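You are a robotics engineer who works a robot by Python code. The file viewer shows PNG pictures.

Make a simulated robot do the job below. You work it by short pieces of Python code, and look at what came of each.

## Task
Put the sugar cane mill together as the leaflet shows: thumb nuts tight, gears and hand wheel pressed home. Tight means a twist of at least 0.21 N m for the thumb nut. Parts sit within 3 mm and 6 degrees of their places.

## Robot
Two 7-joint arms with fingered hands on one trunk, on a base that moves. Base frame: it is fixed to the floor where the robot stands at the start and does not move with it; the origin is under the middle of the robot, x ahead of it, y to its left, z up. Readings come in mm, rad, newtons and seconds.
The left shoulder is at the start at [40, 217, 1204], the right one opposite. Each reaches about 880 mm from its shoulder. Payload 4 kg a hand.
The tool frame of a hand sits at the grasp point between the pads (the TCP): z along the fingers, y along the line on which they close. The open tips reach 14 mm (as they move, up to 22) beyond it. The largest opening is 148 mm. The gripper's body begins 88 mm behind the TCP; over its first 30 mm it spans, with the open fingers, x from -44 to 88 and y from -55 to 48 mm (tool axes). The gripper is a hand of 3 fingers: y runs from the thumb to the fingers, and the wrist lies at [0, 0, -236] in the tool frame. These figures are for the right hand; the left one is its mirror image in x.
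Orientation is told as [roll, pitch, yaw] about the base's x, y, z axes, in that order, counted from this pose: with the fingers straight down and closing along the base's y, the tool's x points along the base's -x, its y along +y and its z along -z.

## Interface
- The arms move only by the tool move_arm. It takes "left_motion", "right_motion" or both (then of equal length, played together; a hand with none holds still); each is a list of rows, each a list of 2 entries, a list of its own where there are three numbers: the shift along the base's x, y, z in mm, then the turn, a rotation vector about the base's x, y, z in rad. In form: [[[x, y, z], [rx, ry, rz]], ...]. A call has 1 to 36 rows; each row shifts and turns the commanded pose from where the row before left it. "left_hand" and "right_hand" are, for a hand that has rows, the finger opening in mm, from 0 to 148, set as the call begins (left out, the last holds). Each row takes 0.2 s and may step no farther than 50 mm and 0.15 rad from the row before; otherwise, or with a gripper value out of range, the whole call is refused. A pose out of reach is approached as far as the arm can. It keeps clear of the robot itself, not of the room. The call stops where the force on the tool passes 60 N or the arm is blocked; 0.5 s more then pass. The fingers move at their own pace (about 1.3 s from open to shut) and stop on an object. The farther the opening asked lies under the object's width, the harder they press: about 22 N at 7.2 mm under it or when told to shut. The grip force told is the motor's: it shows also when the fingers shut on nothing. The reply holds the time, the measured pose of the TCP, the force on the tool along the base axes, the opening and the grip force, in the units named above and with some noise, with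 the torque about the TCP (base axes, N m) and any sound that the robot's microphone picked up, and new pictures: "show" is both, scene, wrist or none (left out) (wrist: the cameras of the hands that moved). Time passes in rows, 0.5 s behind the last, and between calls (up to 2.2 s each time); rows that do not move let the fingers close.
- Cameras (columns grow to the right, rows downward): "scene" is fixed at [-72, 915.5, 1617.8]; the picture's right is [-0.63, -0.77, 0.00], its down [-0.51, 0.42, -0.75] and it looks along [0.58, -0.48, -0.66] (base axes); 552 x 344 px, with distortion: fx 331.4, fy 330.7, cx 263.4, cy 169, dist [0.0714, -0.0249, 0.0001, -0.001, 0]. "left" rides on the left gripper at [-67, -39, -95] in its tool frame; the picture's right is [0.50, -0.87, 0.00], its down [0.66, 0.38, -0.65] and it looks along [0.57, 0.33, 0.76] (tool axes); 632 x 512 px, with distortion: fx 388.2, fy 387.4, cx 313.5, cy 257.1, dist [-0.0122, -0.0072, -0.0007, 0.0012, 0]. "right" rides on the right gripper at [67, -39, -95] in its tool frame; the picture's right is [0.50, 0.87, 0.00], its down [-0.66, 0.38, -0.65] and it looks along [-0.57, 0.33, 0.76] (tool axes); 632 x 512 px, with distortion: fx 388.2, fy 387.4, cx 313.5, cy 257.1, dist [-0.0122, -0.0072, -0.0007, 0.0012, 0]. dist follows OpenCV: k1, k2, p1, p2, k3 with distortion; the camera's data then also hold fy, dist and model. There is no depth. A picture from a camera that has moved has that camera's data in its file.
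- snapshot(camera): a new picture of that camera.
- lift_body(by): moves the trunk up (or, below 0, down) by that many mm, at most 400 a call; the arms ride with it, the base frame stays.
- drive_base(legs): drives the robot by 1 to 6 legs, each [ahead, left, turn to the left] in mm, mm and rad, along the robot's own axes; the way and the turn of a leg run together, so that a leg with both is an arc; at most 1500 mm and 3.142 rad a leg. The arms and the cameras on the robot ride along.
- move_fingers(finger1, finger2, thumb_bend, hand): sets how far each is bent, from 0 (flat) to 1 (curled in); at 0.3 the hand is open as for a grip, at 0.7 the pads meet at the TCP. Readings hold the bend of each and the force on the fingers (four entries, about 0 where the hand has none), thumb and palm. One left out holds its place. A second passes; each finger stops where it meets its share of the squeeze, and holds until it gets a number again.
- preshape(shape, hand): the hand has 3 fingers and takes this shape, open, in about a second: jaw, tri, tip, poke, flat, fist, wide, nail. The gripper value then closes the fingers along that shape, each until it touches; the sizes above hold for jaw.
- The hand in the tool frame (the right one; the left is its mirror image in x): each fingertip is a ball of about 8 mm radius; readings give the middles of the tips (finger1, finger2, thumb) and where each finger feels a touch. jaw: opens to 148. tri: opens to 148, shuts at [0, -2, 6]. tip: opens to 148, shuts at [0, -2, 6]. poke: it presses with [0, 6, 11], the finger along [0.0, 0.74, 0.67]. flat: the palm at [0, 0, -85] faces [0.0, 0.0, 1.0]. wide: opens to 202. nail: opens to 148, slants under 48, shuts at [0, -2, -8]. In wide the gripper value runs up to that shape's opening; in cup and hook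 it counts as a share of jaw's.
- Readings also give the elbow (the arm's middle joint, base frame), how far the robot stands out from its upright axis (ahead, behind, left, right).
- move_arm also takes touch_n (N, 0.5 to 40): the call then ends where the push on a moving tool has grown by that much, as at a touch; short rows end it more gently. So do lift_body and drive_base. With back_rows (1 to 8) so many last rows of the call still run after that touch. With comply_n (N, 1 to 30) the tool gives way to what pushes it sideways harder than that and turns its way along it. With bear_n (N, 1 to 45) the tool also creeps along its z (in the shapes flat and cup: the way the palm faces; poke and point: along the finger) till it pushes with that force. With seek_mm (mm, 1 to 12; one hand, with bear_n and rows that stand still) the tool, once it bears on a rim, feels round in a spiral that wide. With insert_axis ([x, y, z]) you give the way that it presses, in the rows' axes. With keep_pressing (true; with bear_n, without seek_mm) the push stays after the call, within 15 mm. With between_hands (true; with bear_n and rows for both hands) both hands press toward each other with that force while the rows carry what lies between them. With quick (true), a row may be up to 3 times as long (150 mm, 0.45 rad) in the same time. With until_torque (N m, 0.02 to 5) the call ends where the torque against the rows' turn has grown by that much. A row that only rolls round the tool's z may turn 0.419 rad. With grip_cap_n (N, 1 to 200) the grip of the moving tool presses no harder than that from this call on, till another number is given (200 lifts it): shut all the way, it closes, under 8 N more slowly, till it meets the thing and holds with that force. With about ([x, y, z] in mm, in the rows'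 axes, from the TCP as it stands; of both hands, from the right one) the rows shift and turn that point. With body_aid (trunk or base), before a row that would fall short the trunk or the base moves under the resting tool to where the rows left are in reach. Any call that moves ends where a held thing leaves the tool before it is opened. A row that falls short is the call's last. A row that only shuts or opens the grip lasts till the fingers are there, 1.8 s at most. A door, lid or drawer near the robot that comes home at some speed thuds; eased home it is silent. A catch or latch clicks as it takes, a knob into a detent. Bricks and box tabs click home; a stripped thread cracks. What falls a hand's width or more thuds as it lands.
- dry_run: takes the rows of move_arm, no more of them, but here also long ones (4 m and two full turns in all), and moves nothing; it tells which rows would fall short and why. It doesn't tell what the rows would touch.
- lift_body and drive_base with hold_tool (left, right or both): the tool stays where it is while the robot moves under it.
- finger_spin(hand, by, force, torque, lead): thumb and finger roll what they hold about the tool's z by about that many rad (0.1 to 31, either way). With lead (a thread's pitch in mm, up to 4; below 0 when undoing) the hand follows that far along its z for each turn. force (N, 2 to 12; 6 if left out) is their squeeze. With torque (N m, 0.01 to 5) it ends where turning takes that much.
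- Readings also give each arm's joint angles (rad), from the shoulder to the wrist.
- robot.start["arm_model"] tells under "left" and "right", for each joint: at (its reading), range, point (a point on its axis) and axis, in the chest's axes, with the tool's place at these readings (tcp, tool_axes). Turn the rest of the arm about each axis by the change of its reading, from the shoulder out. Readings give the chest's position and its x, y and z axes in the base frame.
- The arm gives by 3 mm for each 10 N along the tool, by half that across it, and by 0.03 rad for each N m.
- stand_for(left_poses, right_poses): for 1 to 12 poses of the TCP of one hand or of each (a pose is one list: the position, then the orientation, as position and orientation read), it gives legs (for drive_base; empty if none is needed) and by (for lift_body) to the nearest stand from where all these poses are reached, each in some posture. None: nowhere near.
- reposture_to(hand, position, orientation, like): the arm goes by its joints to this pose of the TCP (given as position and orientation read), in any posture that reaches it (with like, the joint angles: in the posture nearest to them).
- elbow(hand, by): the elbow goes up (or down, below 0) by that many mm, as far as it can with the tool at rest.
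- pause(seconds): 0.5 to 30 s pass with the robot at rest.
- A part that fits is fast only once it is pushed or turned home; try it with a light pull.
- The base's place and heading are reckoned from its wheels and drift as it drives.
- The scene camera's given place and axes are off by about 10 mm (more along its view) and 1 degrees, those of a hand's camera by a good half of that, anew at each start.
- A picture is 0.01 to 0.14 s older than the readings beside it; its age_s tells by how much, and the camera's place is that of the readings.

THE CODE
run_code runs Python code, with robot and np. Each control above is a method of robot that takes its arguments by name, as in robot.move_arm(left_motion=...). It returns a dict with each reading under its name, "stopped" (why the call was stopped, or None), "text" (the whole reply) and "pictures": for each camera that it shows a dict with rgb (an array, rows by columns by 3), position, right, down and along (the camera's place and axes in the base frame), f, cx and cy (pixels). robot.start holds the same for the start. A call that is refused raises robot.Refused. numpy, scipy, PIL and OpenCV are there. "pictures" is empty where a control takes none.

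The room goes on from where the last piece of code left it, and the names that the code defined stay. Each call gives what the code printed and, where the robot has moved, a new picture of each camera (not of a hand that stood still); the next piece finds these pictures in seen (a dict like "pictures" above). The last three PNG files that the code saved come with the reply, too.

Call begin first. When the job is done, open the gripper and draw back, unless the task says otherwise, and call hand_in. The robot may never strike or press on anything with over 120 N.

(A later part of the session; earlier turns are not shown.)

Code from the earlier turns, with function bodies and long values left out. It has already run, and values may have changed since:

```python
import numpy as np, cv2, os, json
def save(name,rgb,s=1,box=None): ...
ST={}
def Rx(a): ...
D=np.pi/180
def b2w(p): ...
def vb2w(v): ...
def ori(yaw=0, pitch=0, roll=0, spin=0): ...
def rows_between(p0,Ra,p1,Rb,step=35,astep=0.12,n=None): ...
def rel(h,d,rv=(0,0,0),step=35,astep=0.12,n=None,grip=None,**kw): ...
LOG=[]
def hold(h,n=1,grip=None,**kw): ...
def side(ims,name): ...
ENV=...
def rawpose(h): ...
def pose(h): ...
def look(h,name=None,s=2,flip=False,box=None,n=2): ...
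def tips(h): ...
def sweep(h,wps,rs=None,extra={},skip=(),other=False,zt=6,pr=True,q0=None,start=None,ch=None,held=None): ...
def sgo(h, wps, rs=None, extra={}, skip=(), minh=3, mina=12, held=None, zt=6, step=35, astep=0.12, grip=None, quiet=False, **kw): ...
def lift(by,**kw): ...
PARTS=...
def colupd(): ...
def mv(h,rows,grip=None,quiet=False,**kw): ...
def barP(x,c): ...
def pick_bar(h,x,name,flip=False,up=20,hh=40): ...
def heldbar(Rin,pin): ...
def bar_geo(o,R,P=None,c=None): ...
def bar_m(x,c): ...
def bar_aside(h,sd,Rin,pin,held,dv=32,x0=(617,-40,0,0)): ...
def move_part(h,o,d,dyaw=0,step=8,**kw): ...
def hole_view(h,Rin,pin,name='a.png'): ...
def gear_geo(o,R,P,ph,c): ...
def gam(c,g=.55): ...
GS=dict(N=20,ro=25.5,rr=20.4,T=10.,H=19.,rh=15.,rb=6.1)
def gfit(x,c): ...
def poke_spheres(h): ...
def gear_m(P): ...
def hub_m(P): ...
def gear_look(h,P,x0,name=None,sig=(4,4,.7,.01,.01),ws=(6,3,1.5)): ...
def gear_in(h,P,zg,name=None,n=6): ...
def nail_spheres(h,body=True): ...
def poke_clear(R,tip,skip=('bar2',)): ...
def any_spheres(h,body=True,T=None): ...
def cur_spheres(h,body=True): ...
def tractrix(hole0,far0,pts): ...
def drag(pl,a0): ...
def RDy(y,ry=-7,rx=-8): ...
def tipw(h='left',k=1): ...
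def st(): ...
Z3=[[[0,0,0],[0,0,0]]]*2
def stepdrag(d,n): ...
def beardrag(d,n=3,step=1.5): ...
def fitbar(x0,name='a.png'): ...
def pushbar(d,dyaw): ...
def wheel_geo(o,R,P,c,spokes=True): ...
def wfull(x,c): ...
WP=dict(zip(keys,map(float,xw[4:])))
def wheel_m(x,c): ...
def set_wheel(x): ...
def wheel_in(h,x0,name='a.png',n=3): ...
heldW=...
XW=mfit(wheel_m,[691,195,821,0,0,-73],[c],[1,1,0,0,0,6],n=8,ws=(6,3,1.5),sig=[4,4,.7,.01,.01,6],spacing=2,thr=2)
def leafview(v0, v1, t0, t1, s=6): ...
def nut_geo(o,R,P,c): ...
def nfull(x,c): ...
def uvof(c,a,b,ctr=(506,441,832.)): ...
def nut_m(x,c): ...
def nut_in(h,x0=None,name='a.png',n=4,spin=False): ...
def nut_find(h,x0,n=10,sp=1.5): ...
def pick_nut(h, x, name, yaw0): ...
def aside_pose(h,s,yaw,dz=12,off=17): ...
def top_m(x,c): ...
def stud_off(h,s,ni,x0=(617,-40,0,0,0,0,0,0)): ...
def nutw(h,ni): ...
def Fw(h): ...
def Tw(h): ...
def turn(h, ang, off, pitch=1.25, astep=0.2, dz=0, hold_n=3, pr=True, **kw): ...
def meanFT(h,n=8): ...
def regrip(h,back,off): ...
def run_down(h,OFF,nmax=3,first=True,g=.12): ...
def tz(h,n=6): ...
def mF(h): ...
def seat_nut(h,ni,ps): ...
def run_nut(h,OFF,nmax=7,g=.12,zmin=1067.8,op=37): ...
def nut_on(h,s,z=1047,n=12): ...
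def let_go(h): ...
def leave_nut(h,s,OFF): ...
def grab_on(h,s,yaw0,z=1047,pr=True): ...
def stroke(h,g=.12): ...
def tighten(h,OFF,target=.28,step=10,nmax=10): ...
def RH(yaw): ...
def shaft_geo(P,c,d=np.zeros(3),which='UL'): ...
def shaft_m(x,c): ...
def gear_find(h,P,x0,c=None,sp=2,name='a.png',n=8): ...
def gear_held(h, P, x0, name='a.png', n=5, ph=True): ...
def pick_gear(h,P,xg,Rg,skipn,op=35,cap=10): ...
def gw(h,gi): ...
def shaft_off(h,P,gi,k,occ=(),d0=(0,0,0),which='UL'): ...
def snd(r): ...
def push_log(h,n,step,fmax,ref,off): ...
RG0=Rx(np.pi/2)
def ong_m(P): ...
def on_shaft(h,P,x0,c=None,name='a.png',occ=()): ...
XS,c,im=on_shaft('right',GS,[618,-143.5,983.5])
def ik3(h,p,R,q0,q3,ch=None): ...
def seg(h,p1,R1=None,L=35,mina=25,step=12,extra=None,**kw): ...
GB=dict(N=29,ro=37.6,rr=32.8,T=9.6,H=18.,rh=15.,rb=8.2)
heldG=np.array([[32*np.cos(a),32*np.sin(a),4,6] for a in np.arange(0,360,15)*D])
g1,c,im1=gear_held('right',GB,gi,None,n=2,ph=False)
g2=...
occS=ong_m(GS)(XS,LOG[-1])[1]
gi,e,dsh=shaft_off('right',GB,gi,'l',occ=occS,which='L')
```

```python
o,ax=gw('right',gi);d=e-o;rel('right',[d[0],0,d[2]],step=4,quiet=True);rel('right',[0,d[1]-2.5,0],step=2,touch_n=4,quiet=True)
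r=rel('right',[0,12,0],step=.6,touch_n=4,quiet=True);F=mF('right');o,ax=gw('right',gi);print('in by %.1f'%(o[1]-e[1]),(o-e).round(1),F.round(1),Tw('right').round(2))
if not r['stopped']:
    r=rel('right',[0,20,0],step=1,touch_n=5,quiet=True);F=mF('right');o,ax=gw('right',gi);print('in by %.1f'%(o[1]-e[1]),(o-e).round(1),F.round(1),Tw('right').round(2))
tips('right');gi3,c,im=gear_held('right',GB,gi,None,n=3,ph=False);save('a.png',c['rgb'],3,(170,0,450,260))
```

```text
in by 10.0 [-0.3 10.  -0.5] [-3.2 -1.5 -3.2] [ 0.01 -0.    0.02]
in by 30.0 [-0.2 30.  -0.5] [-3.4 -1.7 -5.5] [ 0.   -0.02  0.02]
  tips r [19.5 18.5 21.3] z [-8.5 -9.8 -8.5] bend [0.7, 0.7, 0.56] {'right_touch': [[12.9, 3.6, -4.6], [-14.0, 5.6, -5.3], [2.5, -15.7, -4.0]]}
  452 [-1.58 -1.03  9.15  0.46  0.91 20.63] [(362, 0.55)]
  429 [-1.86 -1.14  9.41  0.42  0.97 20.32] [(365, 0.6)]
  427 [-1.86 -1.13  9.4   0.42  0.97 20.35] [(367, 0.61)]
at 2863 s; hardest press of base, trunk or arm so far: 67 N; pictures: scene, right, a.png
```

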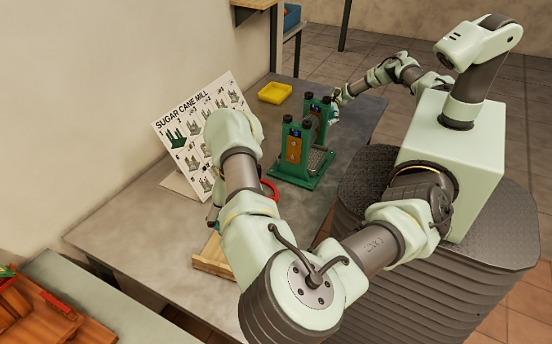

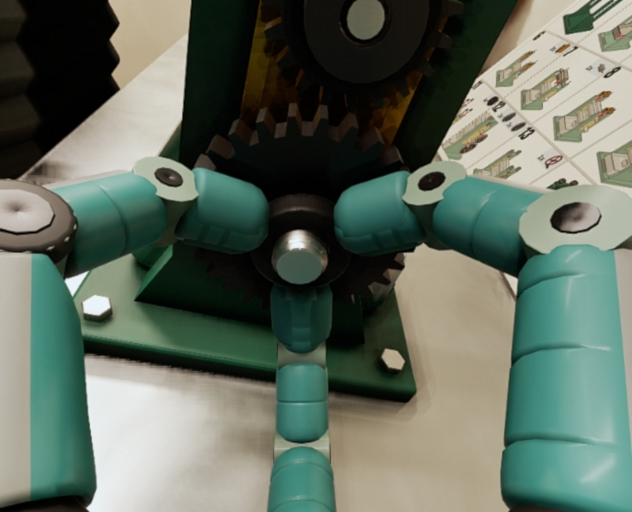

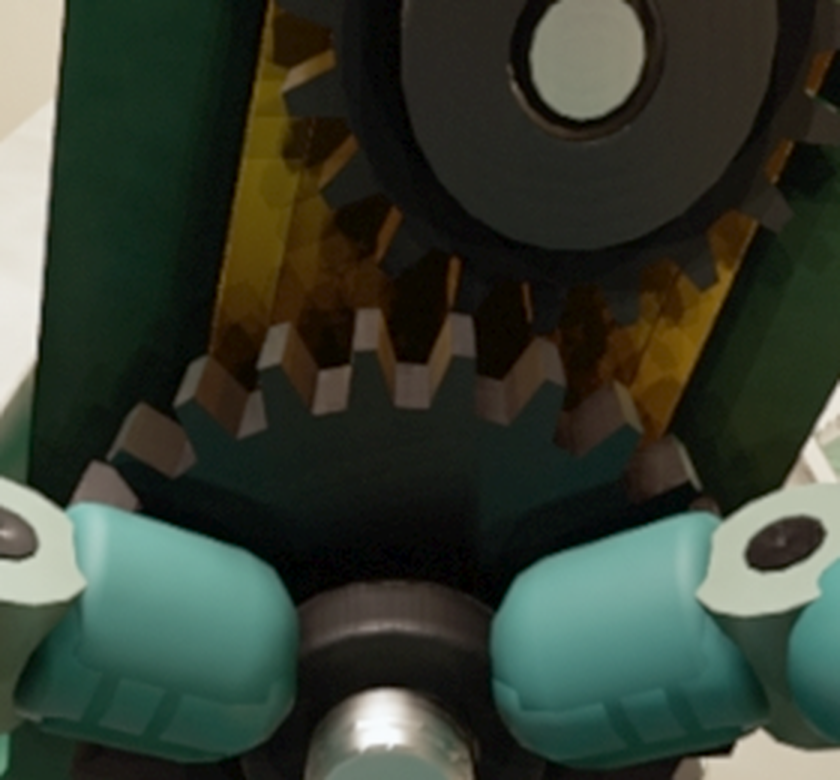

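```python
import inspect
print(RG0)
c=gam(look('right'),.7)
print(pose('right'))
save('a.png',c['rgb'],2)
```

```text
[[ 1.  0.  0.]
 [ 0.  0. -1.]
 [ 0.  1.  0.]]
(array([ 620.031, -168.837,  924.81 ]), array([[ 0.244,  0.97 ,  0.004],
       [-0.005, -0.002,  1.   ],
       [ 0.97 , -0.244,  0.005]]))
at 2863 s; hardest press of base, trunk or arm so far: 67 N; pictures: a.png
```

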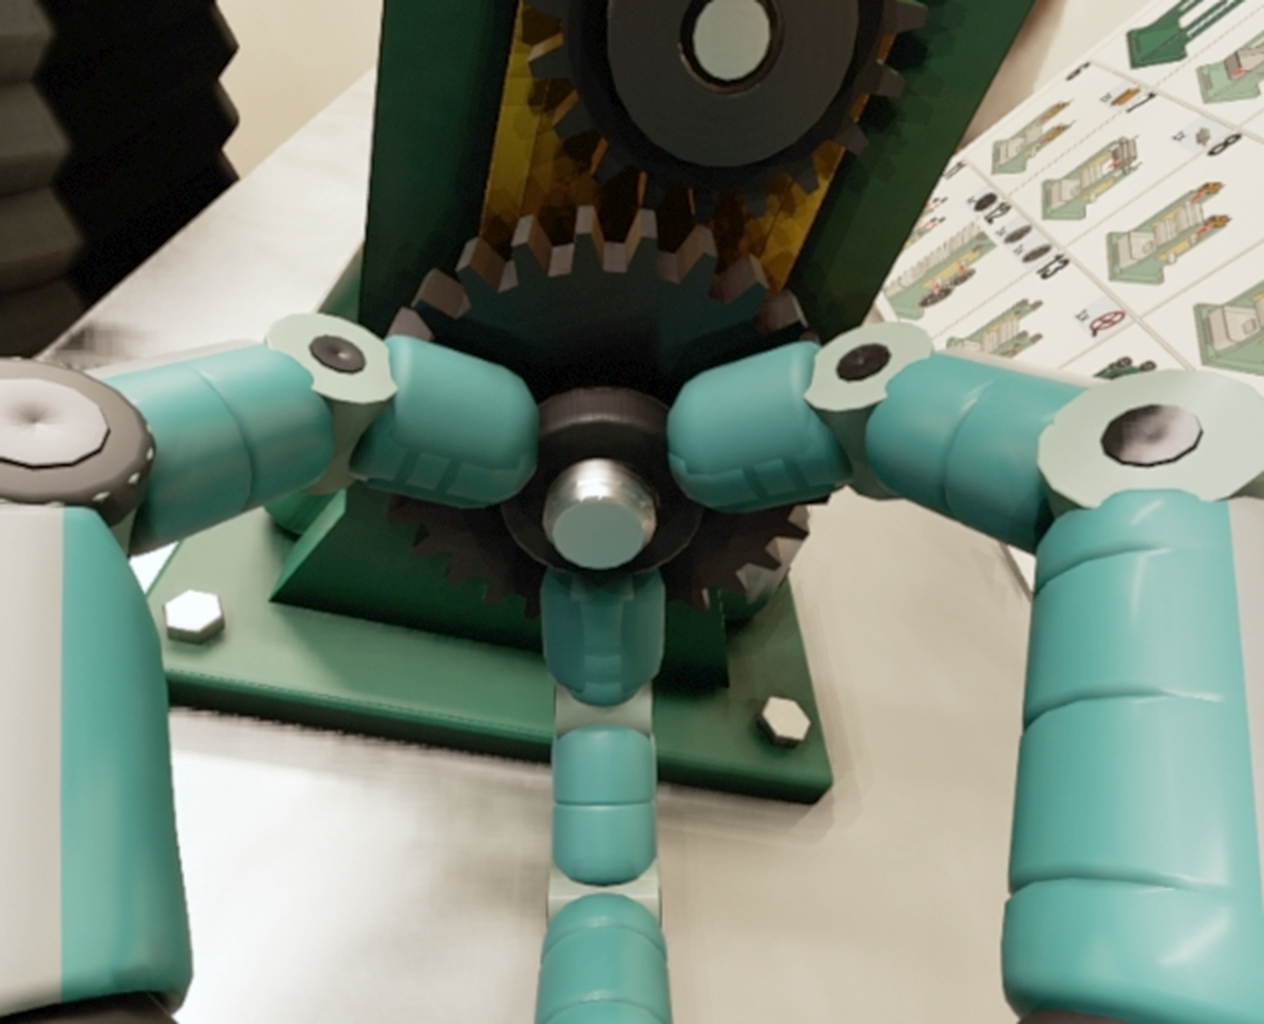

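```python
o,ax=gw('right',gi);print(o,ax)
c=gam(look('right',n=3),.6)
xb,_,imb=on_shaft('right',GB,o,c,None)
occ=gear_geo(xb[:3],RG0,GB,xb[3],c)[1]
xs,_,ims=on_shaft('right',GS,XS[:3],c,None,occ=occ)
side([imb,ims],'a.png')
pb=360/28;ps=360/19
print('big teeth',[round(xb[3]+k*pb,1) for k in range(-3,30) if 70<xb[3]+k*pb<110])
print('small teeth',[round(xs[3]+k*ps,1) for k in range(-3,30) if 245<xs[3]+k*ps<295])
```

```text
[ 618.632 -159.481  923.77 ] [-0.008  1.    -0.002]
[(452, [618.5, -159.7, 923.6, 6.3]), (428, [618.6, -159.9, 923.7, 6.6]), (418, [618.3, -161.3, 924.6, -0.1])]
[(383, [617.7, -141.6, 983.2, -0.2]), (349, [617.5, -142.1, 983.3, 7.4]), (307, [617.3, -142.9, 983.6, 4.1])]
big teeth [np.float64(70.6), np.float64(83.4), np.float64(96.3), np.float64(109.1)]
small teeth [np.float64(246.1), np.float64(265.1), np.float64(284.0)]
at 2863 s; hardest press of base, trunk or arm so far: 67 N; pictures: a.png
```

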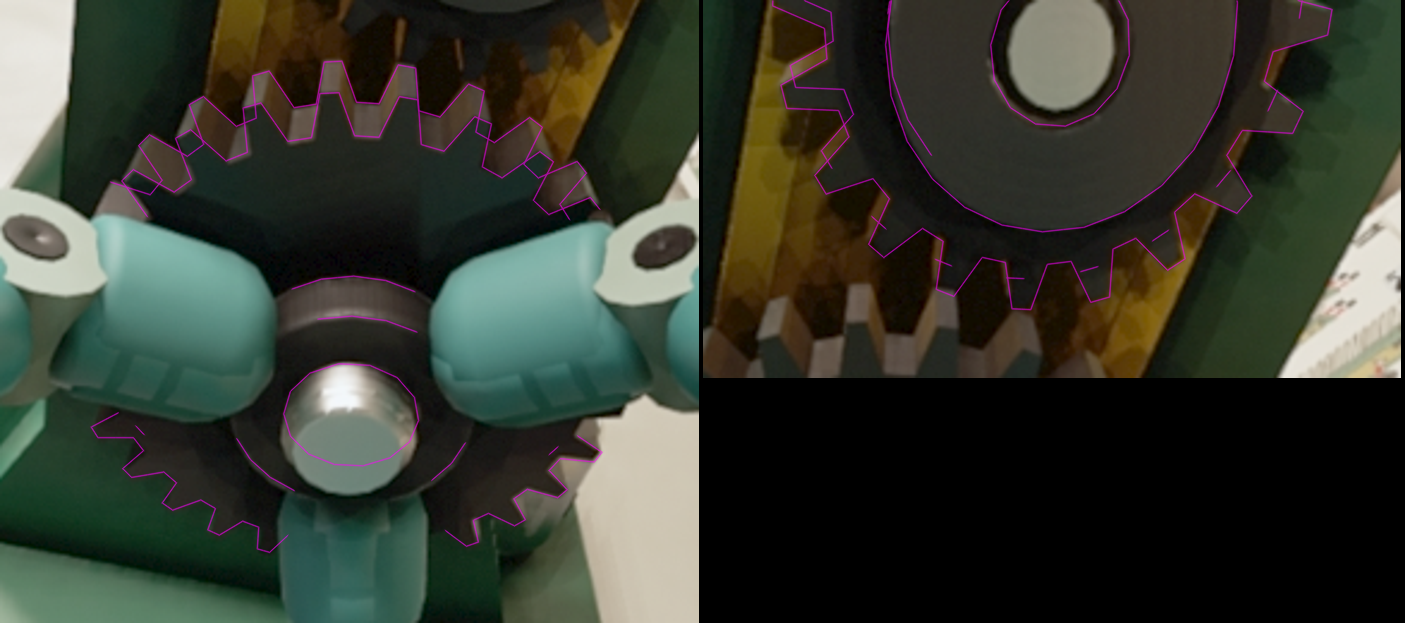

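```python
r=rel('right',[-0.4,0,-0.4],[0,-5*D,0],n=3,quiet=True);r=hold('right',3,quiet=True)
print(vb2w(ST['right_mean force']) if 'right_mean force' in ST else Fw('right'),Tw('right'))
o,ax=gw('right',gi);print(o,ax)
c=gam(look('right',n=3),.6)
xb,_,imb=on_shaft('right',GB,o,c,None)
occ=gear_geo(xb[:3],RG0,GB,xb[3],c)[1]
xs,_,ims=on_shaft('right',GS,XS[:3],c,None,occ=occ)
side([imb,ims],'a.png')
print('big teeth',[round(xb[3]+k*pb,1) for k in range(-3,30) if 70<xb[3]+k*pb<110])
print('small teeth',[round(xs[3]+k*ps,1) for k in range(-3,30) if 245<xs[3]+k*ps<295])
```

```text
[-0.52   0.083 -2.87 ] [-0.032  0.003 -0.02 ]
[ 618.37  -159.38   923.255] [-0.014  1.    -0.005]
[(454, [618.6, -159.4, 923.3, 11.8]), (452, [618.6, -159.5, 923.3, -0.9]), (386, [618.3, -160.1, 923.7, 5.1])]
[(417, [617.8, -142.4, 982.9, -0.3]), (328, [617.6, -143.3, 983.2, 10.3]), (322, [617.7, -142.9, 983.1, 3.6])]
big teeth [np.float64(76.1), np.float64(89.0), np.float64(101.8)]
small teeth [np.float64(246.0), np.float64(264.9), np.float64(283.9)]
at 2865 s; hardest press of base, trunk or arm so far: 67 N; pictures: scene, right, a.png
```

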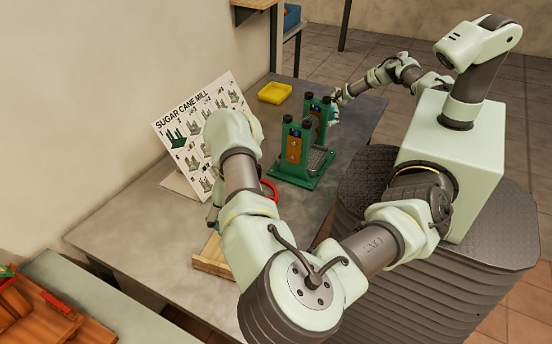

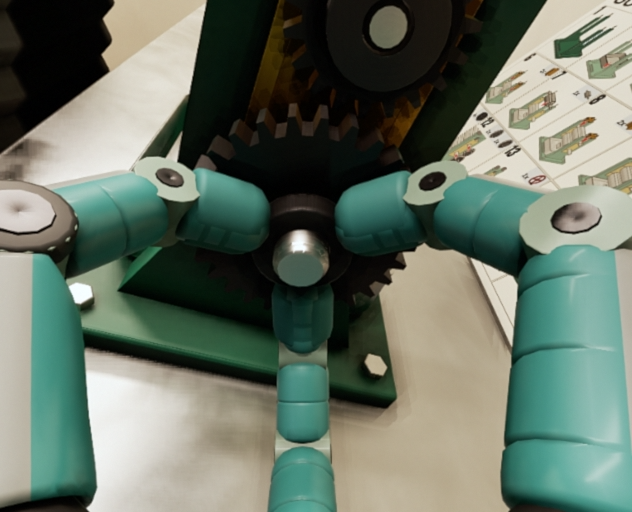

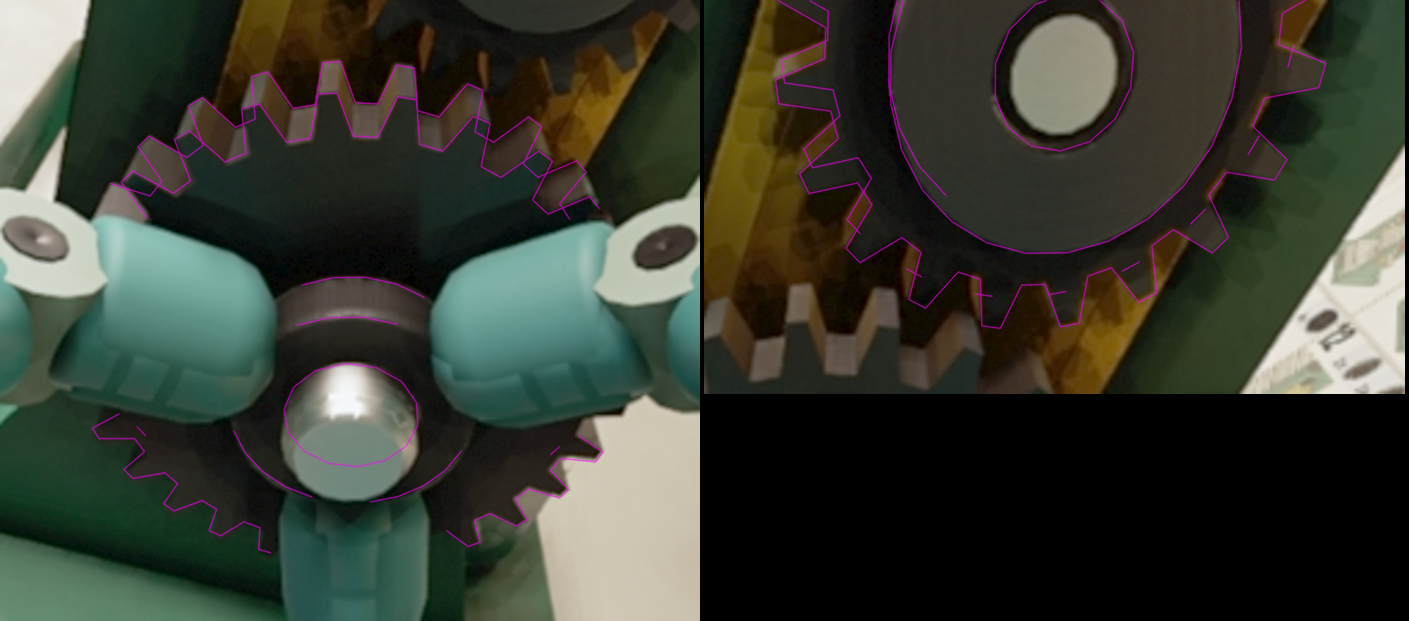

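```python
push_log('right',11,1,3,e[1],gi[:3])
c=gam(look('right'),.6);save('a.png',c['rgb'],3,(150,0,480,330))
```

```text
raw in 31.8 F [-0.4 -0.1 -2.7] tips r [20. 20. 21.] z [-8.5 -8.9 -8.5] []
raw in 32.3 F [-2.7 -1.2 -2.6] tips r [20. 20. 21.] z [-8.5 -8.9 -8.5] []
raw in 34.1 F [-3.5 -1.5 -2.3] tips r [20. 20. 21.] z [-8.5 -8.9 -8.5] []
raw in 34.2 F [-3.6 -1.7 -2.2] tips r [20. 20. 21.] z [-8.5 -8.9 -8.5] []
raw in 34.9 F [-3.8 -1.8 -2.2] tips r [20. 20. 21.] z [-8.5 -8.9 -8.5] []
raw in 34.8 F [-4.  -1.9 -2.3] tips r [20. 20. 21.] z [-8.5 -8.9 -8.5] []
raw in 38.3 F [-1.8 -1.1 -2.7] tips r [20. 20. 21.] z [-8.5 -8.9 -8.5] []
raw in 38.4 F [-3.9 -1.3 -2.6] tips r [20. 20. 21.] z [-8.5 -8.9 -8.5] []
raw in 38.7 F [-4.  -1.8 -2.2] tips r [20. 20. 21.] z [-8.5 -8.9 -8.5] []
raw in 41.0 F [-4.  -1.9 -2.1] tips r [20. 20. 21.] z [-8.5 -8.9 -8.5] []
raw in 41.1 F [-3.6 -1.4 -3.1] tips r [18. 20. 21.] z [-9.1 -9.4 -8.5] []
at 2879 s; hardest press of base, trunk or arm so far: 67 N; pictures: scene, right, a.png
```

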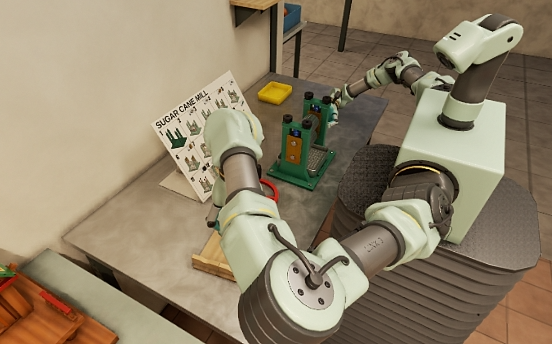

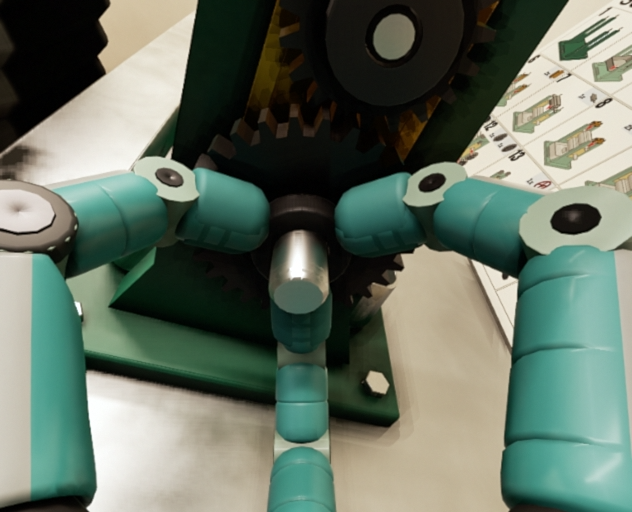

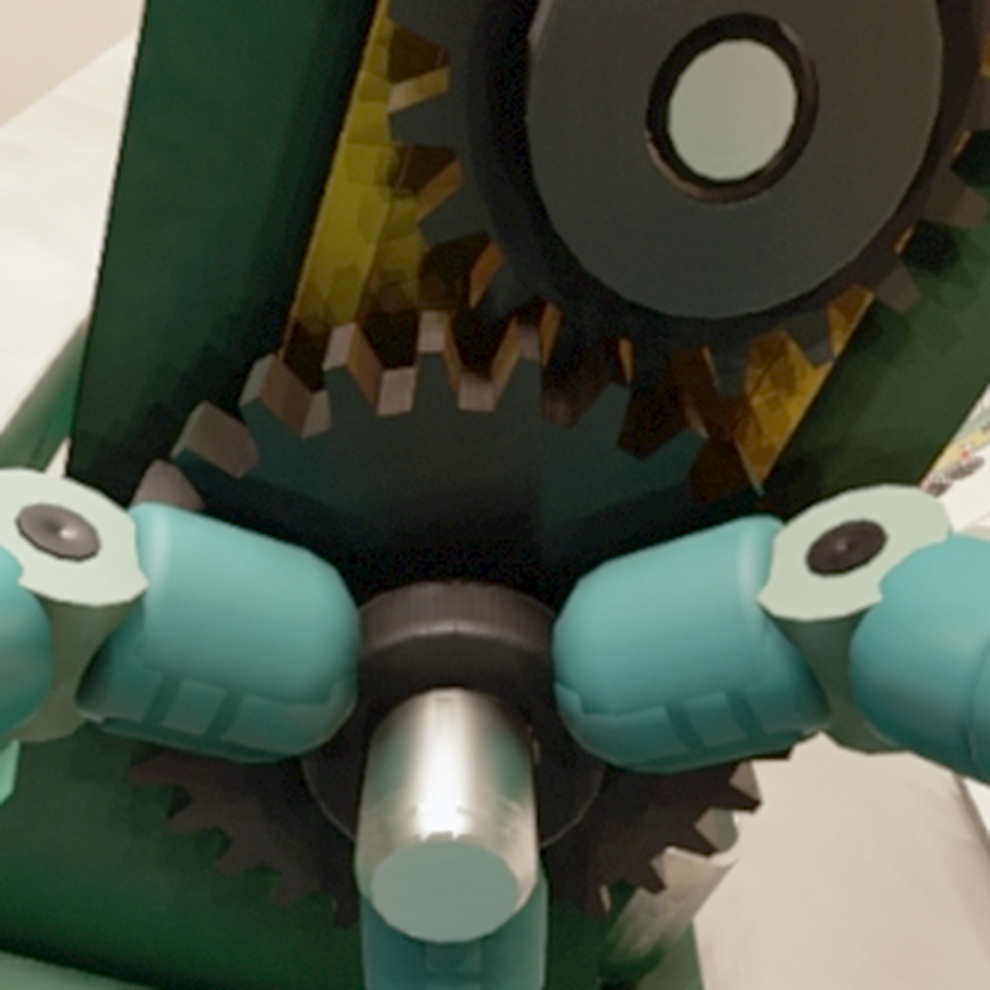

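```python
r=rel('right',[-0.5,0,0],n=2,quiet=True)
push_log('right',12,1,14,e[1],gi[:3])
c=gam(look('right'),.6);save('a.png',c['rgb'],3,(150,0,480,330))
```

```text
raw in 42.2 F [-1.5 -1.  -2.7] tips r [18. 20. 21.] z [-9.1 -9.4 -8.5] []
raw in 43.9 F [-1.1 -0.2 -2.8] tips r [18. 20. 21.] z [-9.1 -9.4 -8.5] []
raw in 44.1 F [-1.1 -0.9 -3.2] tips r [18. 20. 21.] z [-9.1 -8.7 -8.5] []
raw in 45.5 F [-1.  -0.5 -2.8] tips r [18. 20. 21.] z [-9.1 -8.7 -8.5] []
raw in 47.6 F [-3.1 -1.  -2.6] tips r [18. 20. 21.] z [-9.1 -8.7 -8.5] []
raw in 46.5 F [-3.6 -1.3 -2.6] tips r [18. 20. 21.] z [-9.1 -8.7 -8.5] []
raw in 48.4 F [-3.8 -1.9 -2.6] tips r [18. 20. 21.] z [-9.1 -8.7 -8.5] []
raw in 48.8 F [-4.2 -2.6 -2.3] tips r [19. 20. 21.] z [-7.7 -8.7 -8.5] []
raw in 48.7 F [-4.1 -4.8 -1.9] tips r [19. 20. 21.] z [-8.8 -8.7 -8.5] ['heard: snap']
raw in 49.7 F [-4.2 -6.6 -2. ] tips r [19. 20. 21.] z [-9.2 -8.7 -8.5] []
raw in 49.9 F [-4.  -7.5 -2.2] tips r [19. 20. 21.] z [-9.2 -8.7 -8.5] []
raw in 50.0 F [-4.5 -9.5 -2. ] tips r [19. 20. 21.] z [-9.6 -8.7 -8.5] []
at 2895 s; hardest press of base, trunk or arm so far: 67 N; pictures: scene, right, a.png
```

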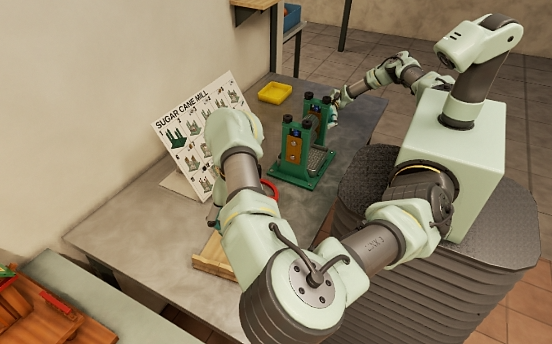

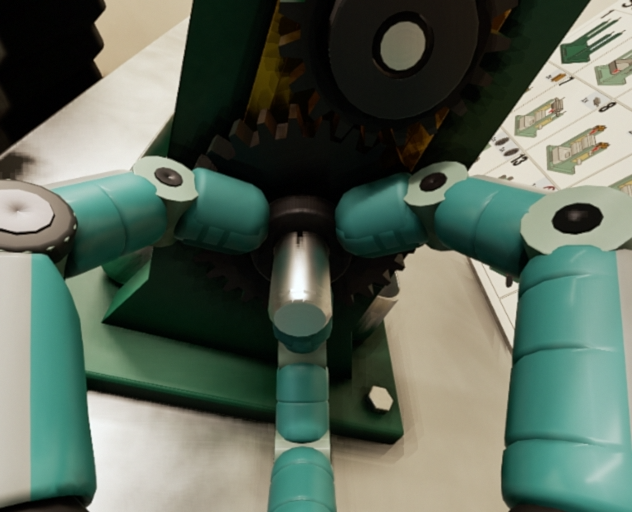

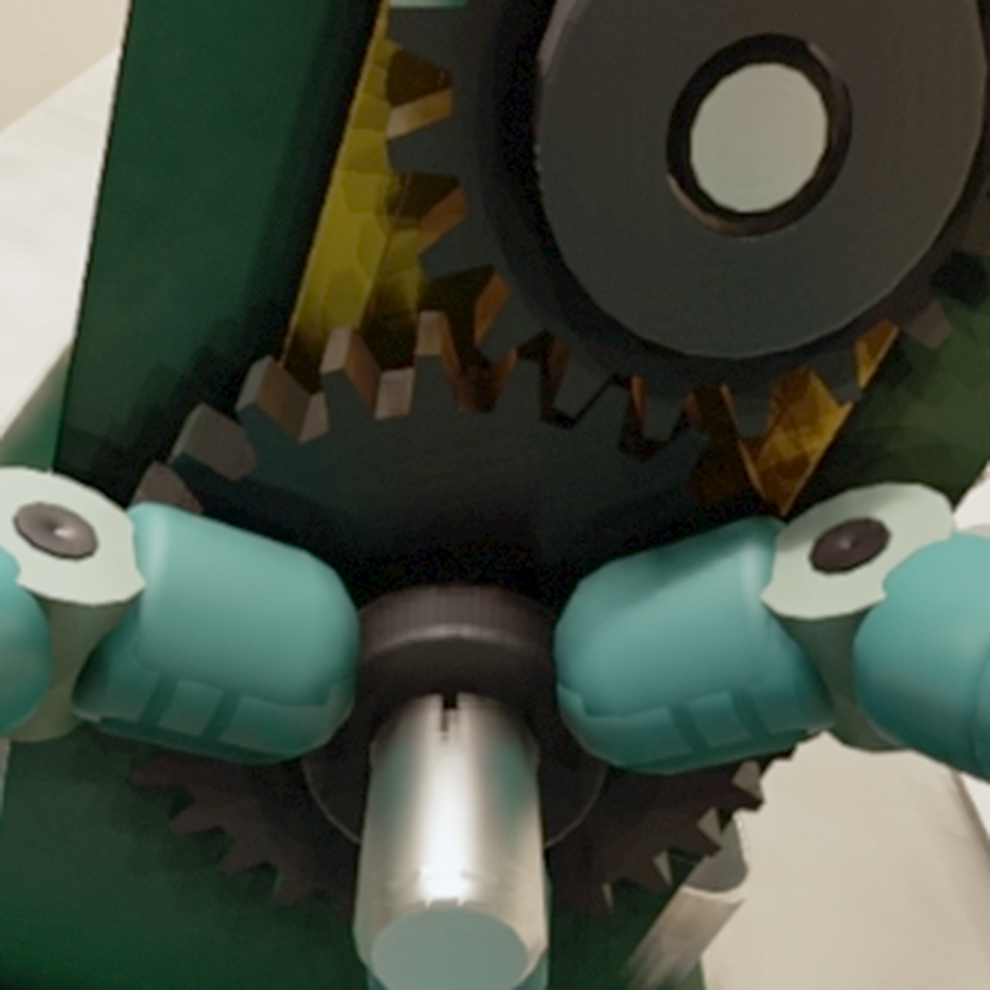

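```python
r=rel('right',[-0.5,0,0],n=2,quiet=True)
push_log('right',5,1,13,e[1],gi[:3])
print('back')
for i in range(16):
    r=mv('right',rows_between(np.zeros(3),np.eye(3),[0,-1.0,0],np.eye(3),n=2)+Z3*2,quiet=True);F=vb2w(ST['right_mean force'])
    p,R=rawpose('right');print('raw in %.1f'%((p+R@gi[:3])[1]-e[1]),F.round(1),snd(r))
    if F[1]>2.3: break
c=gam(look('right'),.6);save('a.png',c['rgb'],3,(150,0,480,330))
```

```text
raw in 50.1 F [ -3.3 -11.5  -2. ] tips r [19. 20. 21.] z [-9.6 -8.7 -8.5] []
raw in 50.3 F [ -2.5 -13.8  -1.5] tips r [19. 20. 22.] z [-9.6 -8.7 -9.9] []
back
raw in 50.3 [ -3.1 -12.3  -2.3] []
raw in 50.4 [-2.7 -9.8 -0.4] []
raw in 50.3 [-3.8 -8.  -2.2] []
raw in 50.3 [-2.6 -5.3 -2.6] []
raw in 50.1 [-2.8 -3.4 -2.8] []
raw in 50.0 [-2.6 -1.3 -3.1] []
raw in 49.8 [-1.5  1.4 -3.8] []
raw in 49.8 [-1.5  1.9 -3.9] []
raw in 48.8 [-1.8  2.8 -3.9] []
at 2910 s; hardest press of base, trunk or arm so far: 67 N; pictures: scene, a.png
```

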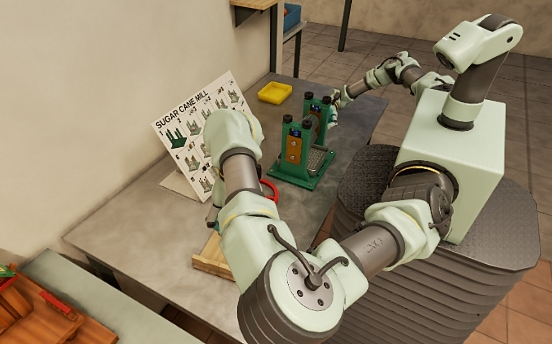

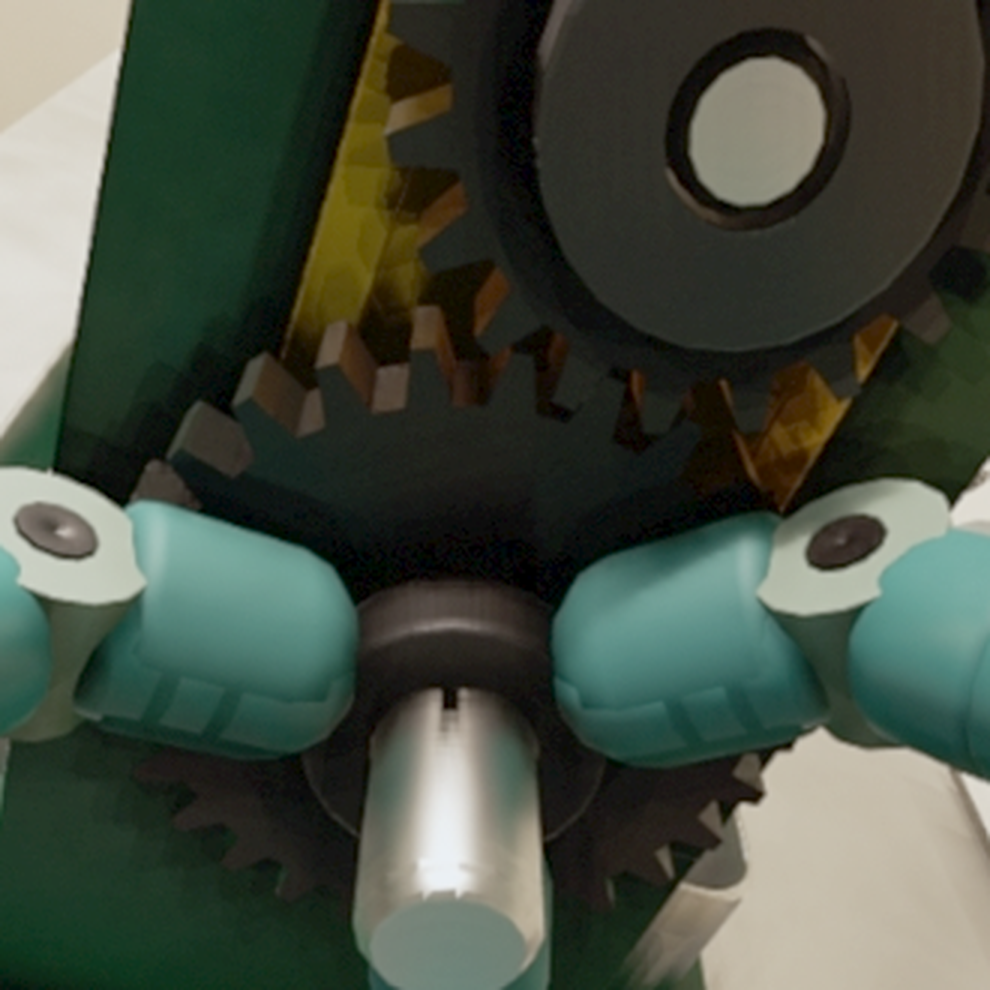

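```python
r=rel('right',[0,1.8,0],n=2,quiet=True);r=hold('right',3,quiet=True);print(vb2w(ST['right_mean force']))
r=hold('right',4,42,quiet=True);print(Fw('right'),np.array(ST['right_fingertips']),snd(r))
r=rel('right',[0,-30,0],step=5,quiet=True,touch_n=4);print(r['stopped'],Fw('right'),snd(r))
if not r['stopped']:
    r=rel('right',[0,-35,0],step=8,quiet=True,touch_n=4);print(r['stopped'],Fw('right'),snd(r))
c=gam(look('right',n=3),.6);save('a.png',c['rgb'],2)
```

```text
[-1.721  0.506 -6.56 ]
[ 0.483 -0.645  0.7  ] [[ 25.1  14.8  -8. ]
 [-24.8  13.9  -8.1]
 [  0.1 -29.3  -8.9]] []
None [-0.407  0.067  0.   ] []
None [0.226 0.774 0.9  ] []
at 2918 s; hardest press of base, trunk or arm so far: 67 N; pictures: scene, right, a.png
```

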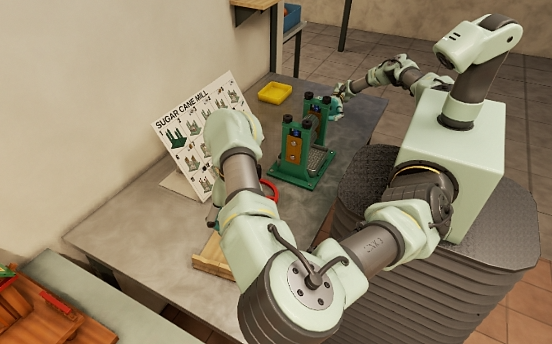

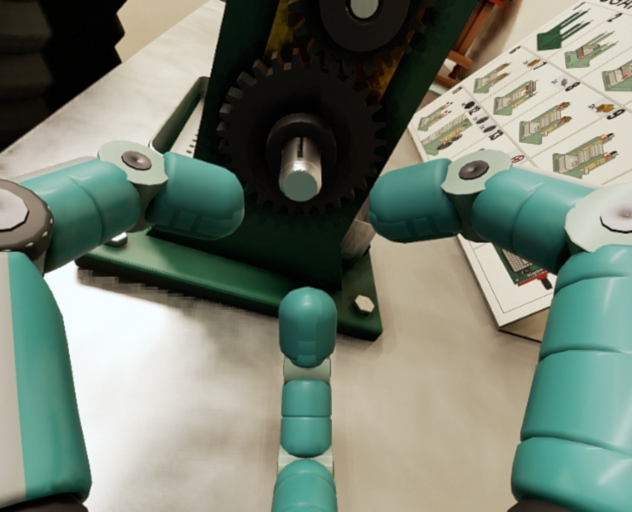

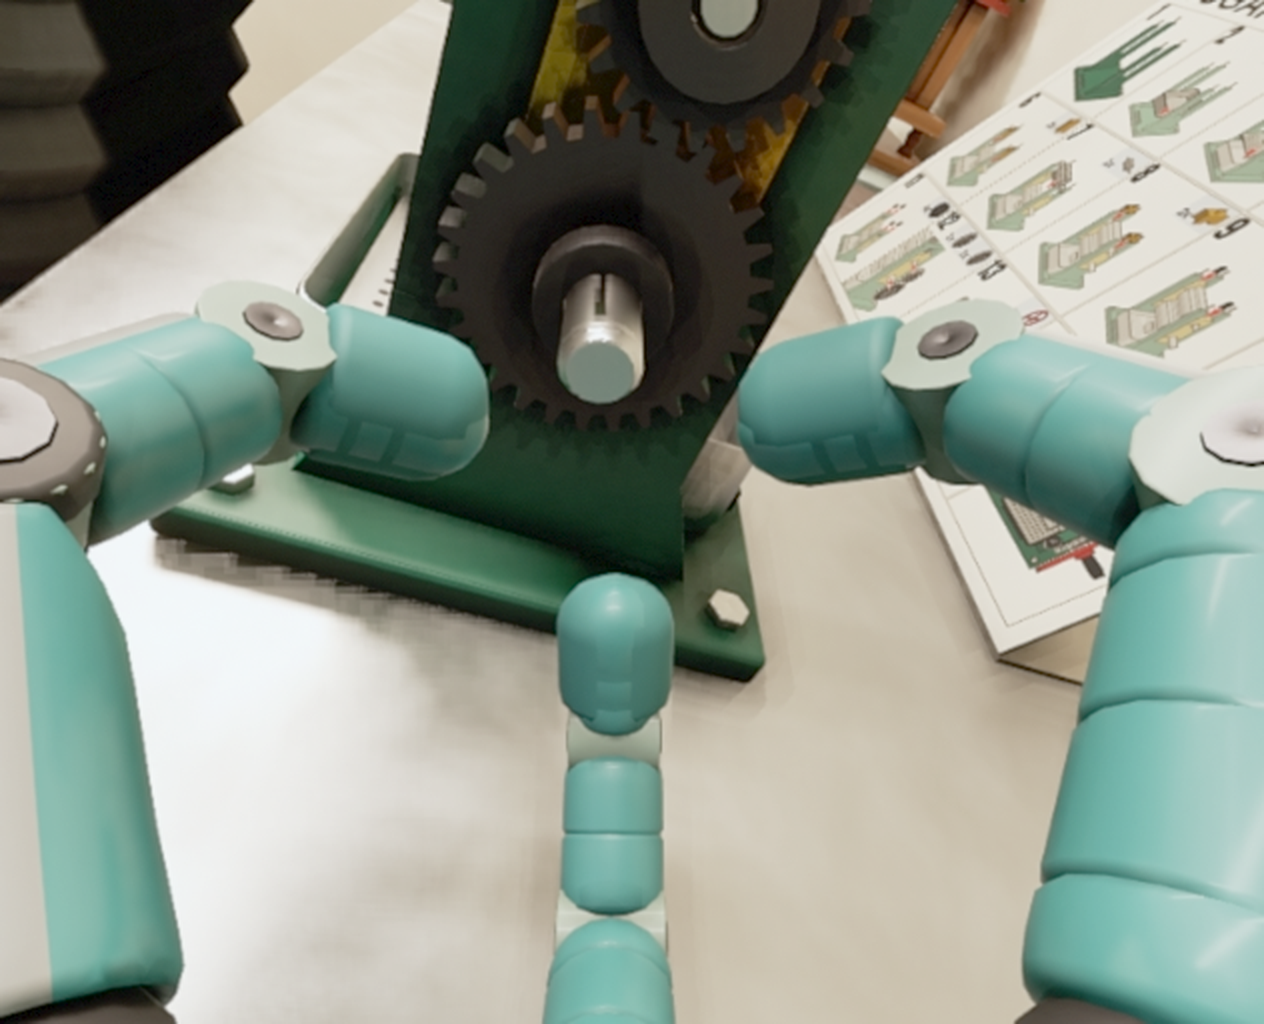

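```python
xb,_,imb=on_shaft('right',GB,[618.5,-142,923.5],c,None)
occ=gear_geo(xb[:3],RG0,GB,xb[3],c)[1]
xs,_,ims=on_shaft('right',GS,XS[:3],c,None,occ=occ)
side([imb,ims],'a.png')
XB=xb
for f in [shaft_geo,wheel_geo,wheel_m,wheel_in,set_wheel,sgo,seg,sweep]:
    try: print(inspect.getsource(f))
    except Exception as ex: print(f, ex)
print(heldW, WP, XW)
print(list(ENV.keys()), list(PARTS.keys()))
```

```text
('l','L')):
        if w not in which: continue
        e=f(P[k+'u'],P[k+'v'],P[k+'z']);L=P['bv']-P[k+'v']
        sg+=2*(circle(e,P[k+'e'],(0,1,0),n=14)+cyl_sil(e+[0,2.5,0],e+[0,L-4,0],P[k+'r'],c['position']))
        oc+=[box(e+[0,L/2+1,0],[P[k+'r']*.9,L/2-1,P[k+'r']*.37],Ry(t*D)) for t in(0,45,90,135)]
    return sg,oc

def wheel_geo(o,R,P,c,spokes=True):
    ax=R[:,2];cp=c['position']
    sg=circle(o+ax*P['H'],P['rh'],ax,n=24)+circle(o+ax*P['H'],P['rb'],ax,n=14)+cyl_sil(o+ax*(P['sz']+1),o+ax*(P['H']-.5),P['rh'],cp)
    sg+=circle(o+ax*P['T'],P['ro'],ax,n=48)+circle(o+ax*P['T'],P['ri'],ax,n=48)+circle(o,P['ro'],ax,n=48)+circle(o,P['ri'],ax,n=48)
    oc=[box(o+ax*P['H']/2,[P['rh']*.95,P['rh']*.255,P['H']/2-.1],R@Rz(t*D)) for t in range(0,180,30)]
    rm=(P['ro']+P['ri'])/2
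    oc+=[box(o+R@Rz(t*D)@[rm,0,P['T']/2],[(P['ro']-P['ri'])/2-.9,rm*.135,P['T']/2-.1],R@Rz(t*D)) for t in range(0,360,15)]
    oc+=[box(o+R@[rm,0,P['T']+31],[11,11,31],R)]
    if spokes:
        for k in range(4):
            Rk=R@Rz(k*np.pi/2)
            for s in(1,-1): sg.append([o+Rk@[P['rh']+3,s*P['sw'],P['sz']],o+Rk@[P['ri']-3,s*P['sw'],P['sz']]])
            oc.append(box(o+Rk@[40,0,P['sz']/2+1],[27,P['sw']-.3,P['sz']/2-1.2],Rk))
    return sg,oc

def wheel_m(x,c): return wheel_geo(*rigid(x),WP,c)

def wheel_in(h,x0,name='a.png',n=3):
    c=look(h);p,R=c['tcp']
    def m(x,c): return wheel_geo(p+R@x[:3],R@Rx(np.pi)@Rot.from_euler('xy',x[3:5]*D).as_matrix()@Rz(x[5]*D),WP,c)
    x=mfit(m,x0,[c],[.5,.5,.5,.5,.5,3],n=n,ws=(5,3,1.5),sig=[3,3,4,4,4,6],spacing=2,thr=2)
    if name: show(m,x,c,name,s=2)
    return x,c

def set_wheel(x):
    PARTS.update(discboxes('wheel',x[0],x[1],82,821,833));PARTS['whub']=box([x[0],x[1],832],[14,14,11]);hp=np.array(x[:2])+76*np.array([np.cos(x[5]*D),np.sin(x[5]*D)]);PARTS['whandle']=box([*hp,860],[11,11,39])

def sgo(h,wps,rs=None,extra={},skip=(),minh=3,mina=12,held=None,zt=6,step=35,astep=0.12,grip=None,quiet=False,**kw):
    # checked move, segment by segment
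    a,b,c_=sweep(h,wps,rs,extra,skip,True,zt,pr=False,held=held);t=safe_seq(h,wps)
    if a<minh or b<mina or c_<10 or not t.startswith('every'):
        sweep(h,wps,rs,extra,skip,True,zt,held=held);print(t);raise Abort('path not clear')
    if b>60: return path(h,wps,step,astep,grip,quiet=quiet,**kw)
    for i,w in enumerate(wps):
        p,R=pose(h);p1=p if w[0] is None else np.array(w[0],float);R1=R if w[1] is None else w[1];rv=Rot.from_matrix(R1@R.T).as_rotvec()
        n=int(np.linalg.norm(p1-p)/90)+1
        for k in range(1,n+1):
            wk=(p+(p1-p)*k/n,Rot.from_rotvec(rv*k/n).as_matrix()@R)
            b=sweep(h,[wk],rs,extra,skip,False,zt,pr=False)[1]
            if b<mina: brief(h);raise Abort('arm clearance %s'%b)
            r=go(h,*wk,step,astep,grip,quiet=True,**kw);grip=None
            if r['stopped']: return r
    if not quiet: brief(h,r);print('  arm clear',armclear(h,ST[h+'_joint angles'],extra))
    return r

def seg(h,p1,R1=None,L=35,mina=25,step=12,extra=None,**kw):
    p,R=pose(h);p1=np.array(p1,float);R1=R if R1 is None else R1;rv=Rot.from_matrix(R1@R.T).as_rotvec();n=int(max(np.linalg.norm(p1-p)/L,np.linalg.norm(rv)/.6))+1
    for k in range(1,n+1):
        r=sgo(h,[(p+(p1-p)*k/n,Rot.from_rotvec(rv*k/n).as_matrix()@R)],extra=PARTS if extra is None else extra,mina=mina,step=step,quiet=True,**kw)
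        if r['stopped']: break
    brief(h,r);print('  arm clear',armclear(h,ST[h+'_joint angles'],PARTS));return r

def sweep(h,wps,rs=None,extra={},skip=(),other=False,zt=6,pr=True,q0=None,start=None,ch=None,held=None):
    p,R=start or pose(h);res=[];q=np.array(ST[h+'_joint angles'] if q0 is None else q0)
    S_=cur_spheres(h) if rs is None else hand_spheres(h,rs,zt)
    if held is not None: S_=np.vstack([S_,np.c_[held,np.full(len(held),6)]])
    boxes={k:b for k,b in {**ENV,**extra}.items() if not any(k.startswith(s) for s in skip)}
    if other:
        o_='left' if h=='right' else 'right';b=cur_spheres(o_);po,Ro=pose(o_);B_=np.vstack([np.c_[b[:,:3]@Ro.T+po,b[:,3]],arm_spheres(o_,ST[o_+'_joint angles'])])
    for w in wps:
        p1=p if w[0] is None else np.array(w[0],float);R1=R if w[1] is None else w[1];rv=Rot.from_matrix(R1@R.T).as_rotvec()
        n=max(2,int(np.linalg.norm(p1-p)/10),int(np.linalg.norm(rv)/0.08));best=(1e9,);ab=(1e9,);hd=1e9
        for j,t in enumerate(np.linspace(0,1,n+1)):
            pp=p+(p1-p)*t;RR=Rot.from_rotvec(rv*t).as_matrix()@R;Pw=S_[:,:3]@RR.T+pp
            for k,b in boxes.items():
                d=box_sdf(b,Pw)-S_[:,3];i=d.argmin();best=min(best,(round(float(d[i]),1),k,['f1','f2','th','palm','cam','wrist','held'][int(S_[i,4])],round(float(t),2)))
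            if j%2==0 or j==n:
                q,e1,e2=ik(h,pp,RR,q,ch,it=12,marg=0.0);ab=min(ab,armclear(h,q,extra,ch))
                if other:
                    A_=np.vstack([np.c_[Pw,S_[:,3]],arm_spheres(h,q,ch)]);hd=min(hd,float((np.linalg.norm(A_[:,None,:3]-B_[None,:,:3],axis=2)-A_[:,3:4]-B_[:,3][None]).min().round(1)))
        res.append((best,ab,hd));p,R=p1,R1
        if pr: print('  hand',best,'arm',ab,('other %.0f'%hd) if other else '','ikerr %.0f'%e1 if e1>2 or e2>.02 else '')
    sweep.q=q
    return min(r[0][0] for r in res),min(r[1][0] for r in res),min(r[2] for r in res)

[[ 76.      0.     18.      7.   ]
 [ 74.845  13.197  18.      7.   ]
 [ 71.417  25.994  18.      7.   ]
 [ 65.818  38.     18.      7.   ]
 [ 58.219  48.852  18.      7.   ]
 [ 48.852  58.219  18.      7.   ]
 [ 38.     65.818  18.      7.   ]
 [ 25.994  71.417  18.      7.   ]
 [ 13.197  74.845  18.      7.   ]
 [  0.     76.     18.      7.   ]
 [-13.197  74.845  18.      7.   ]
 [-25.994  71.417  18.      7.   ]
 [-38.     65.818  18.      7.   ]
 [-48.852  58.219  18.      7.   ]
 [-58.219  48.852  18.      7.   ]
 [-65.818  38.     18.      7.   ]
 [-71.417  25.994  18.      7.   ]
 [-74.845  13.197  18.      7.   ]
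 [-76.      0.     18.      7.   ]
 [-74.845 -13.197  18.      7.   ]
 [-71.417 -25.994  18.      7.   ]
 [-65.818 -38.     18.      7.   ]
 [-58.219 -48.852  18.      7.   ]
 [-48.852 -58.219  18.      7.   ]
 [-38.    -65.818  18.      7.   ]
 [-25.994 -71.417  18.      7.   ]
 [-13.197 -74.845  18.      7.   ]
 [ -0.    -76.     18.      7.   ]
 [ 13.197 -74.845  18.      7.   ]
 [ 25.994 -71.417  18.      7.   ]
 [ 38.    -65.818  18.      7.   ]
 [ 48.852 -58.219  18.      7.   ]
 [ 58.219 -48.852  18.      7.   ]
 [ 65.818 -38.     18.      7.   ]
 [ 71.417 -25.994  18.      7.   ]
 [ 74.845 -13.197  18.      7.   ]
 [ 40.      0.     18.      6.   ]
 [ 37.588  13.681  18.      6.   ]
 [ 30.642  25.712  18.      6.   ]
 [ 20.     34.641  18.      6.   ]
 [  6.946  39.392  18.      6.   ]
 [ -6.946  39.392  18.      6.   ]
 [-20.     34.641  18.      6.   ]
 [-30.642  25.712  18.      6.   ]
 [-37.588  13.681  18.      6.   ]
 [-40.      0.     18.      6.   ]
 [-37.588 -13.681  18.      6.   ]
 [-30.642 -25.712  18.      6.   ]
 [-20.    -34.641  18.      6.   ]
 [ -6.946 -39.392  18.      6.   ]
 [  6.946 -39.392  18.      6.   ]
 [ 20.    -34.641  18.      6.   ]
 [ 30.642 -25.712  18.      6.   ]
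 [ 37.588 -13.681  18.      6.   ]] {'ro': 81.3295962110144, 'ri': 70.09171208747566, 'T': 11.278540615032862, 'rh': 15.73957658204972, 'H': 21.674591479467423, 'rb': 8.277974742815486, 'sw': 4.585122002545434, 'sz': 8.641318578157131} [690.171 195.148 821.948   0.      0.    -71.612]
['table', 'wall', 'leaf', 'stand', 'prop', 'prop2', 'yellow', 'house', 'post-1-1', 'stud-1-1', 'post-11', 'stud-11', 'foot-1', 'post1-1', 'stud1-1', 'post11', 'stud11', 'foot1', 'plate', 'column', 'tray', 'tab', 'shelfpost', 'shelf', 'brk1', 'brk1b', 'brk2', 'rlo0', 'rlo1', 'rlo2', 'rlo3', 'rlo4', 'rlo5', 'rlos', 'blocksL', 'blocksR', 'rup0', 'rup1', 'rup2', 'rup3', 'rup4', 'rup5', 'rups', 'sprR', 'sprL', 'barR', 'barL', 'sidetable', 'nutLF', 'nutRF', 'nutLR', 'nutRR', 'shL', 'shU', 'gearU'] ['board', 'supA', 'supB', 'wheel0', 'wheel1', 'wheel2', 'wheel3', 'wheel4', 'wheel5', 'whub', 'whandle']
at 2918 s; hardest press of base, trunk or arm so far: 67 N; pictures: a.png
```

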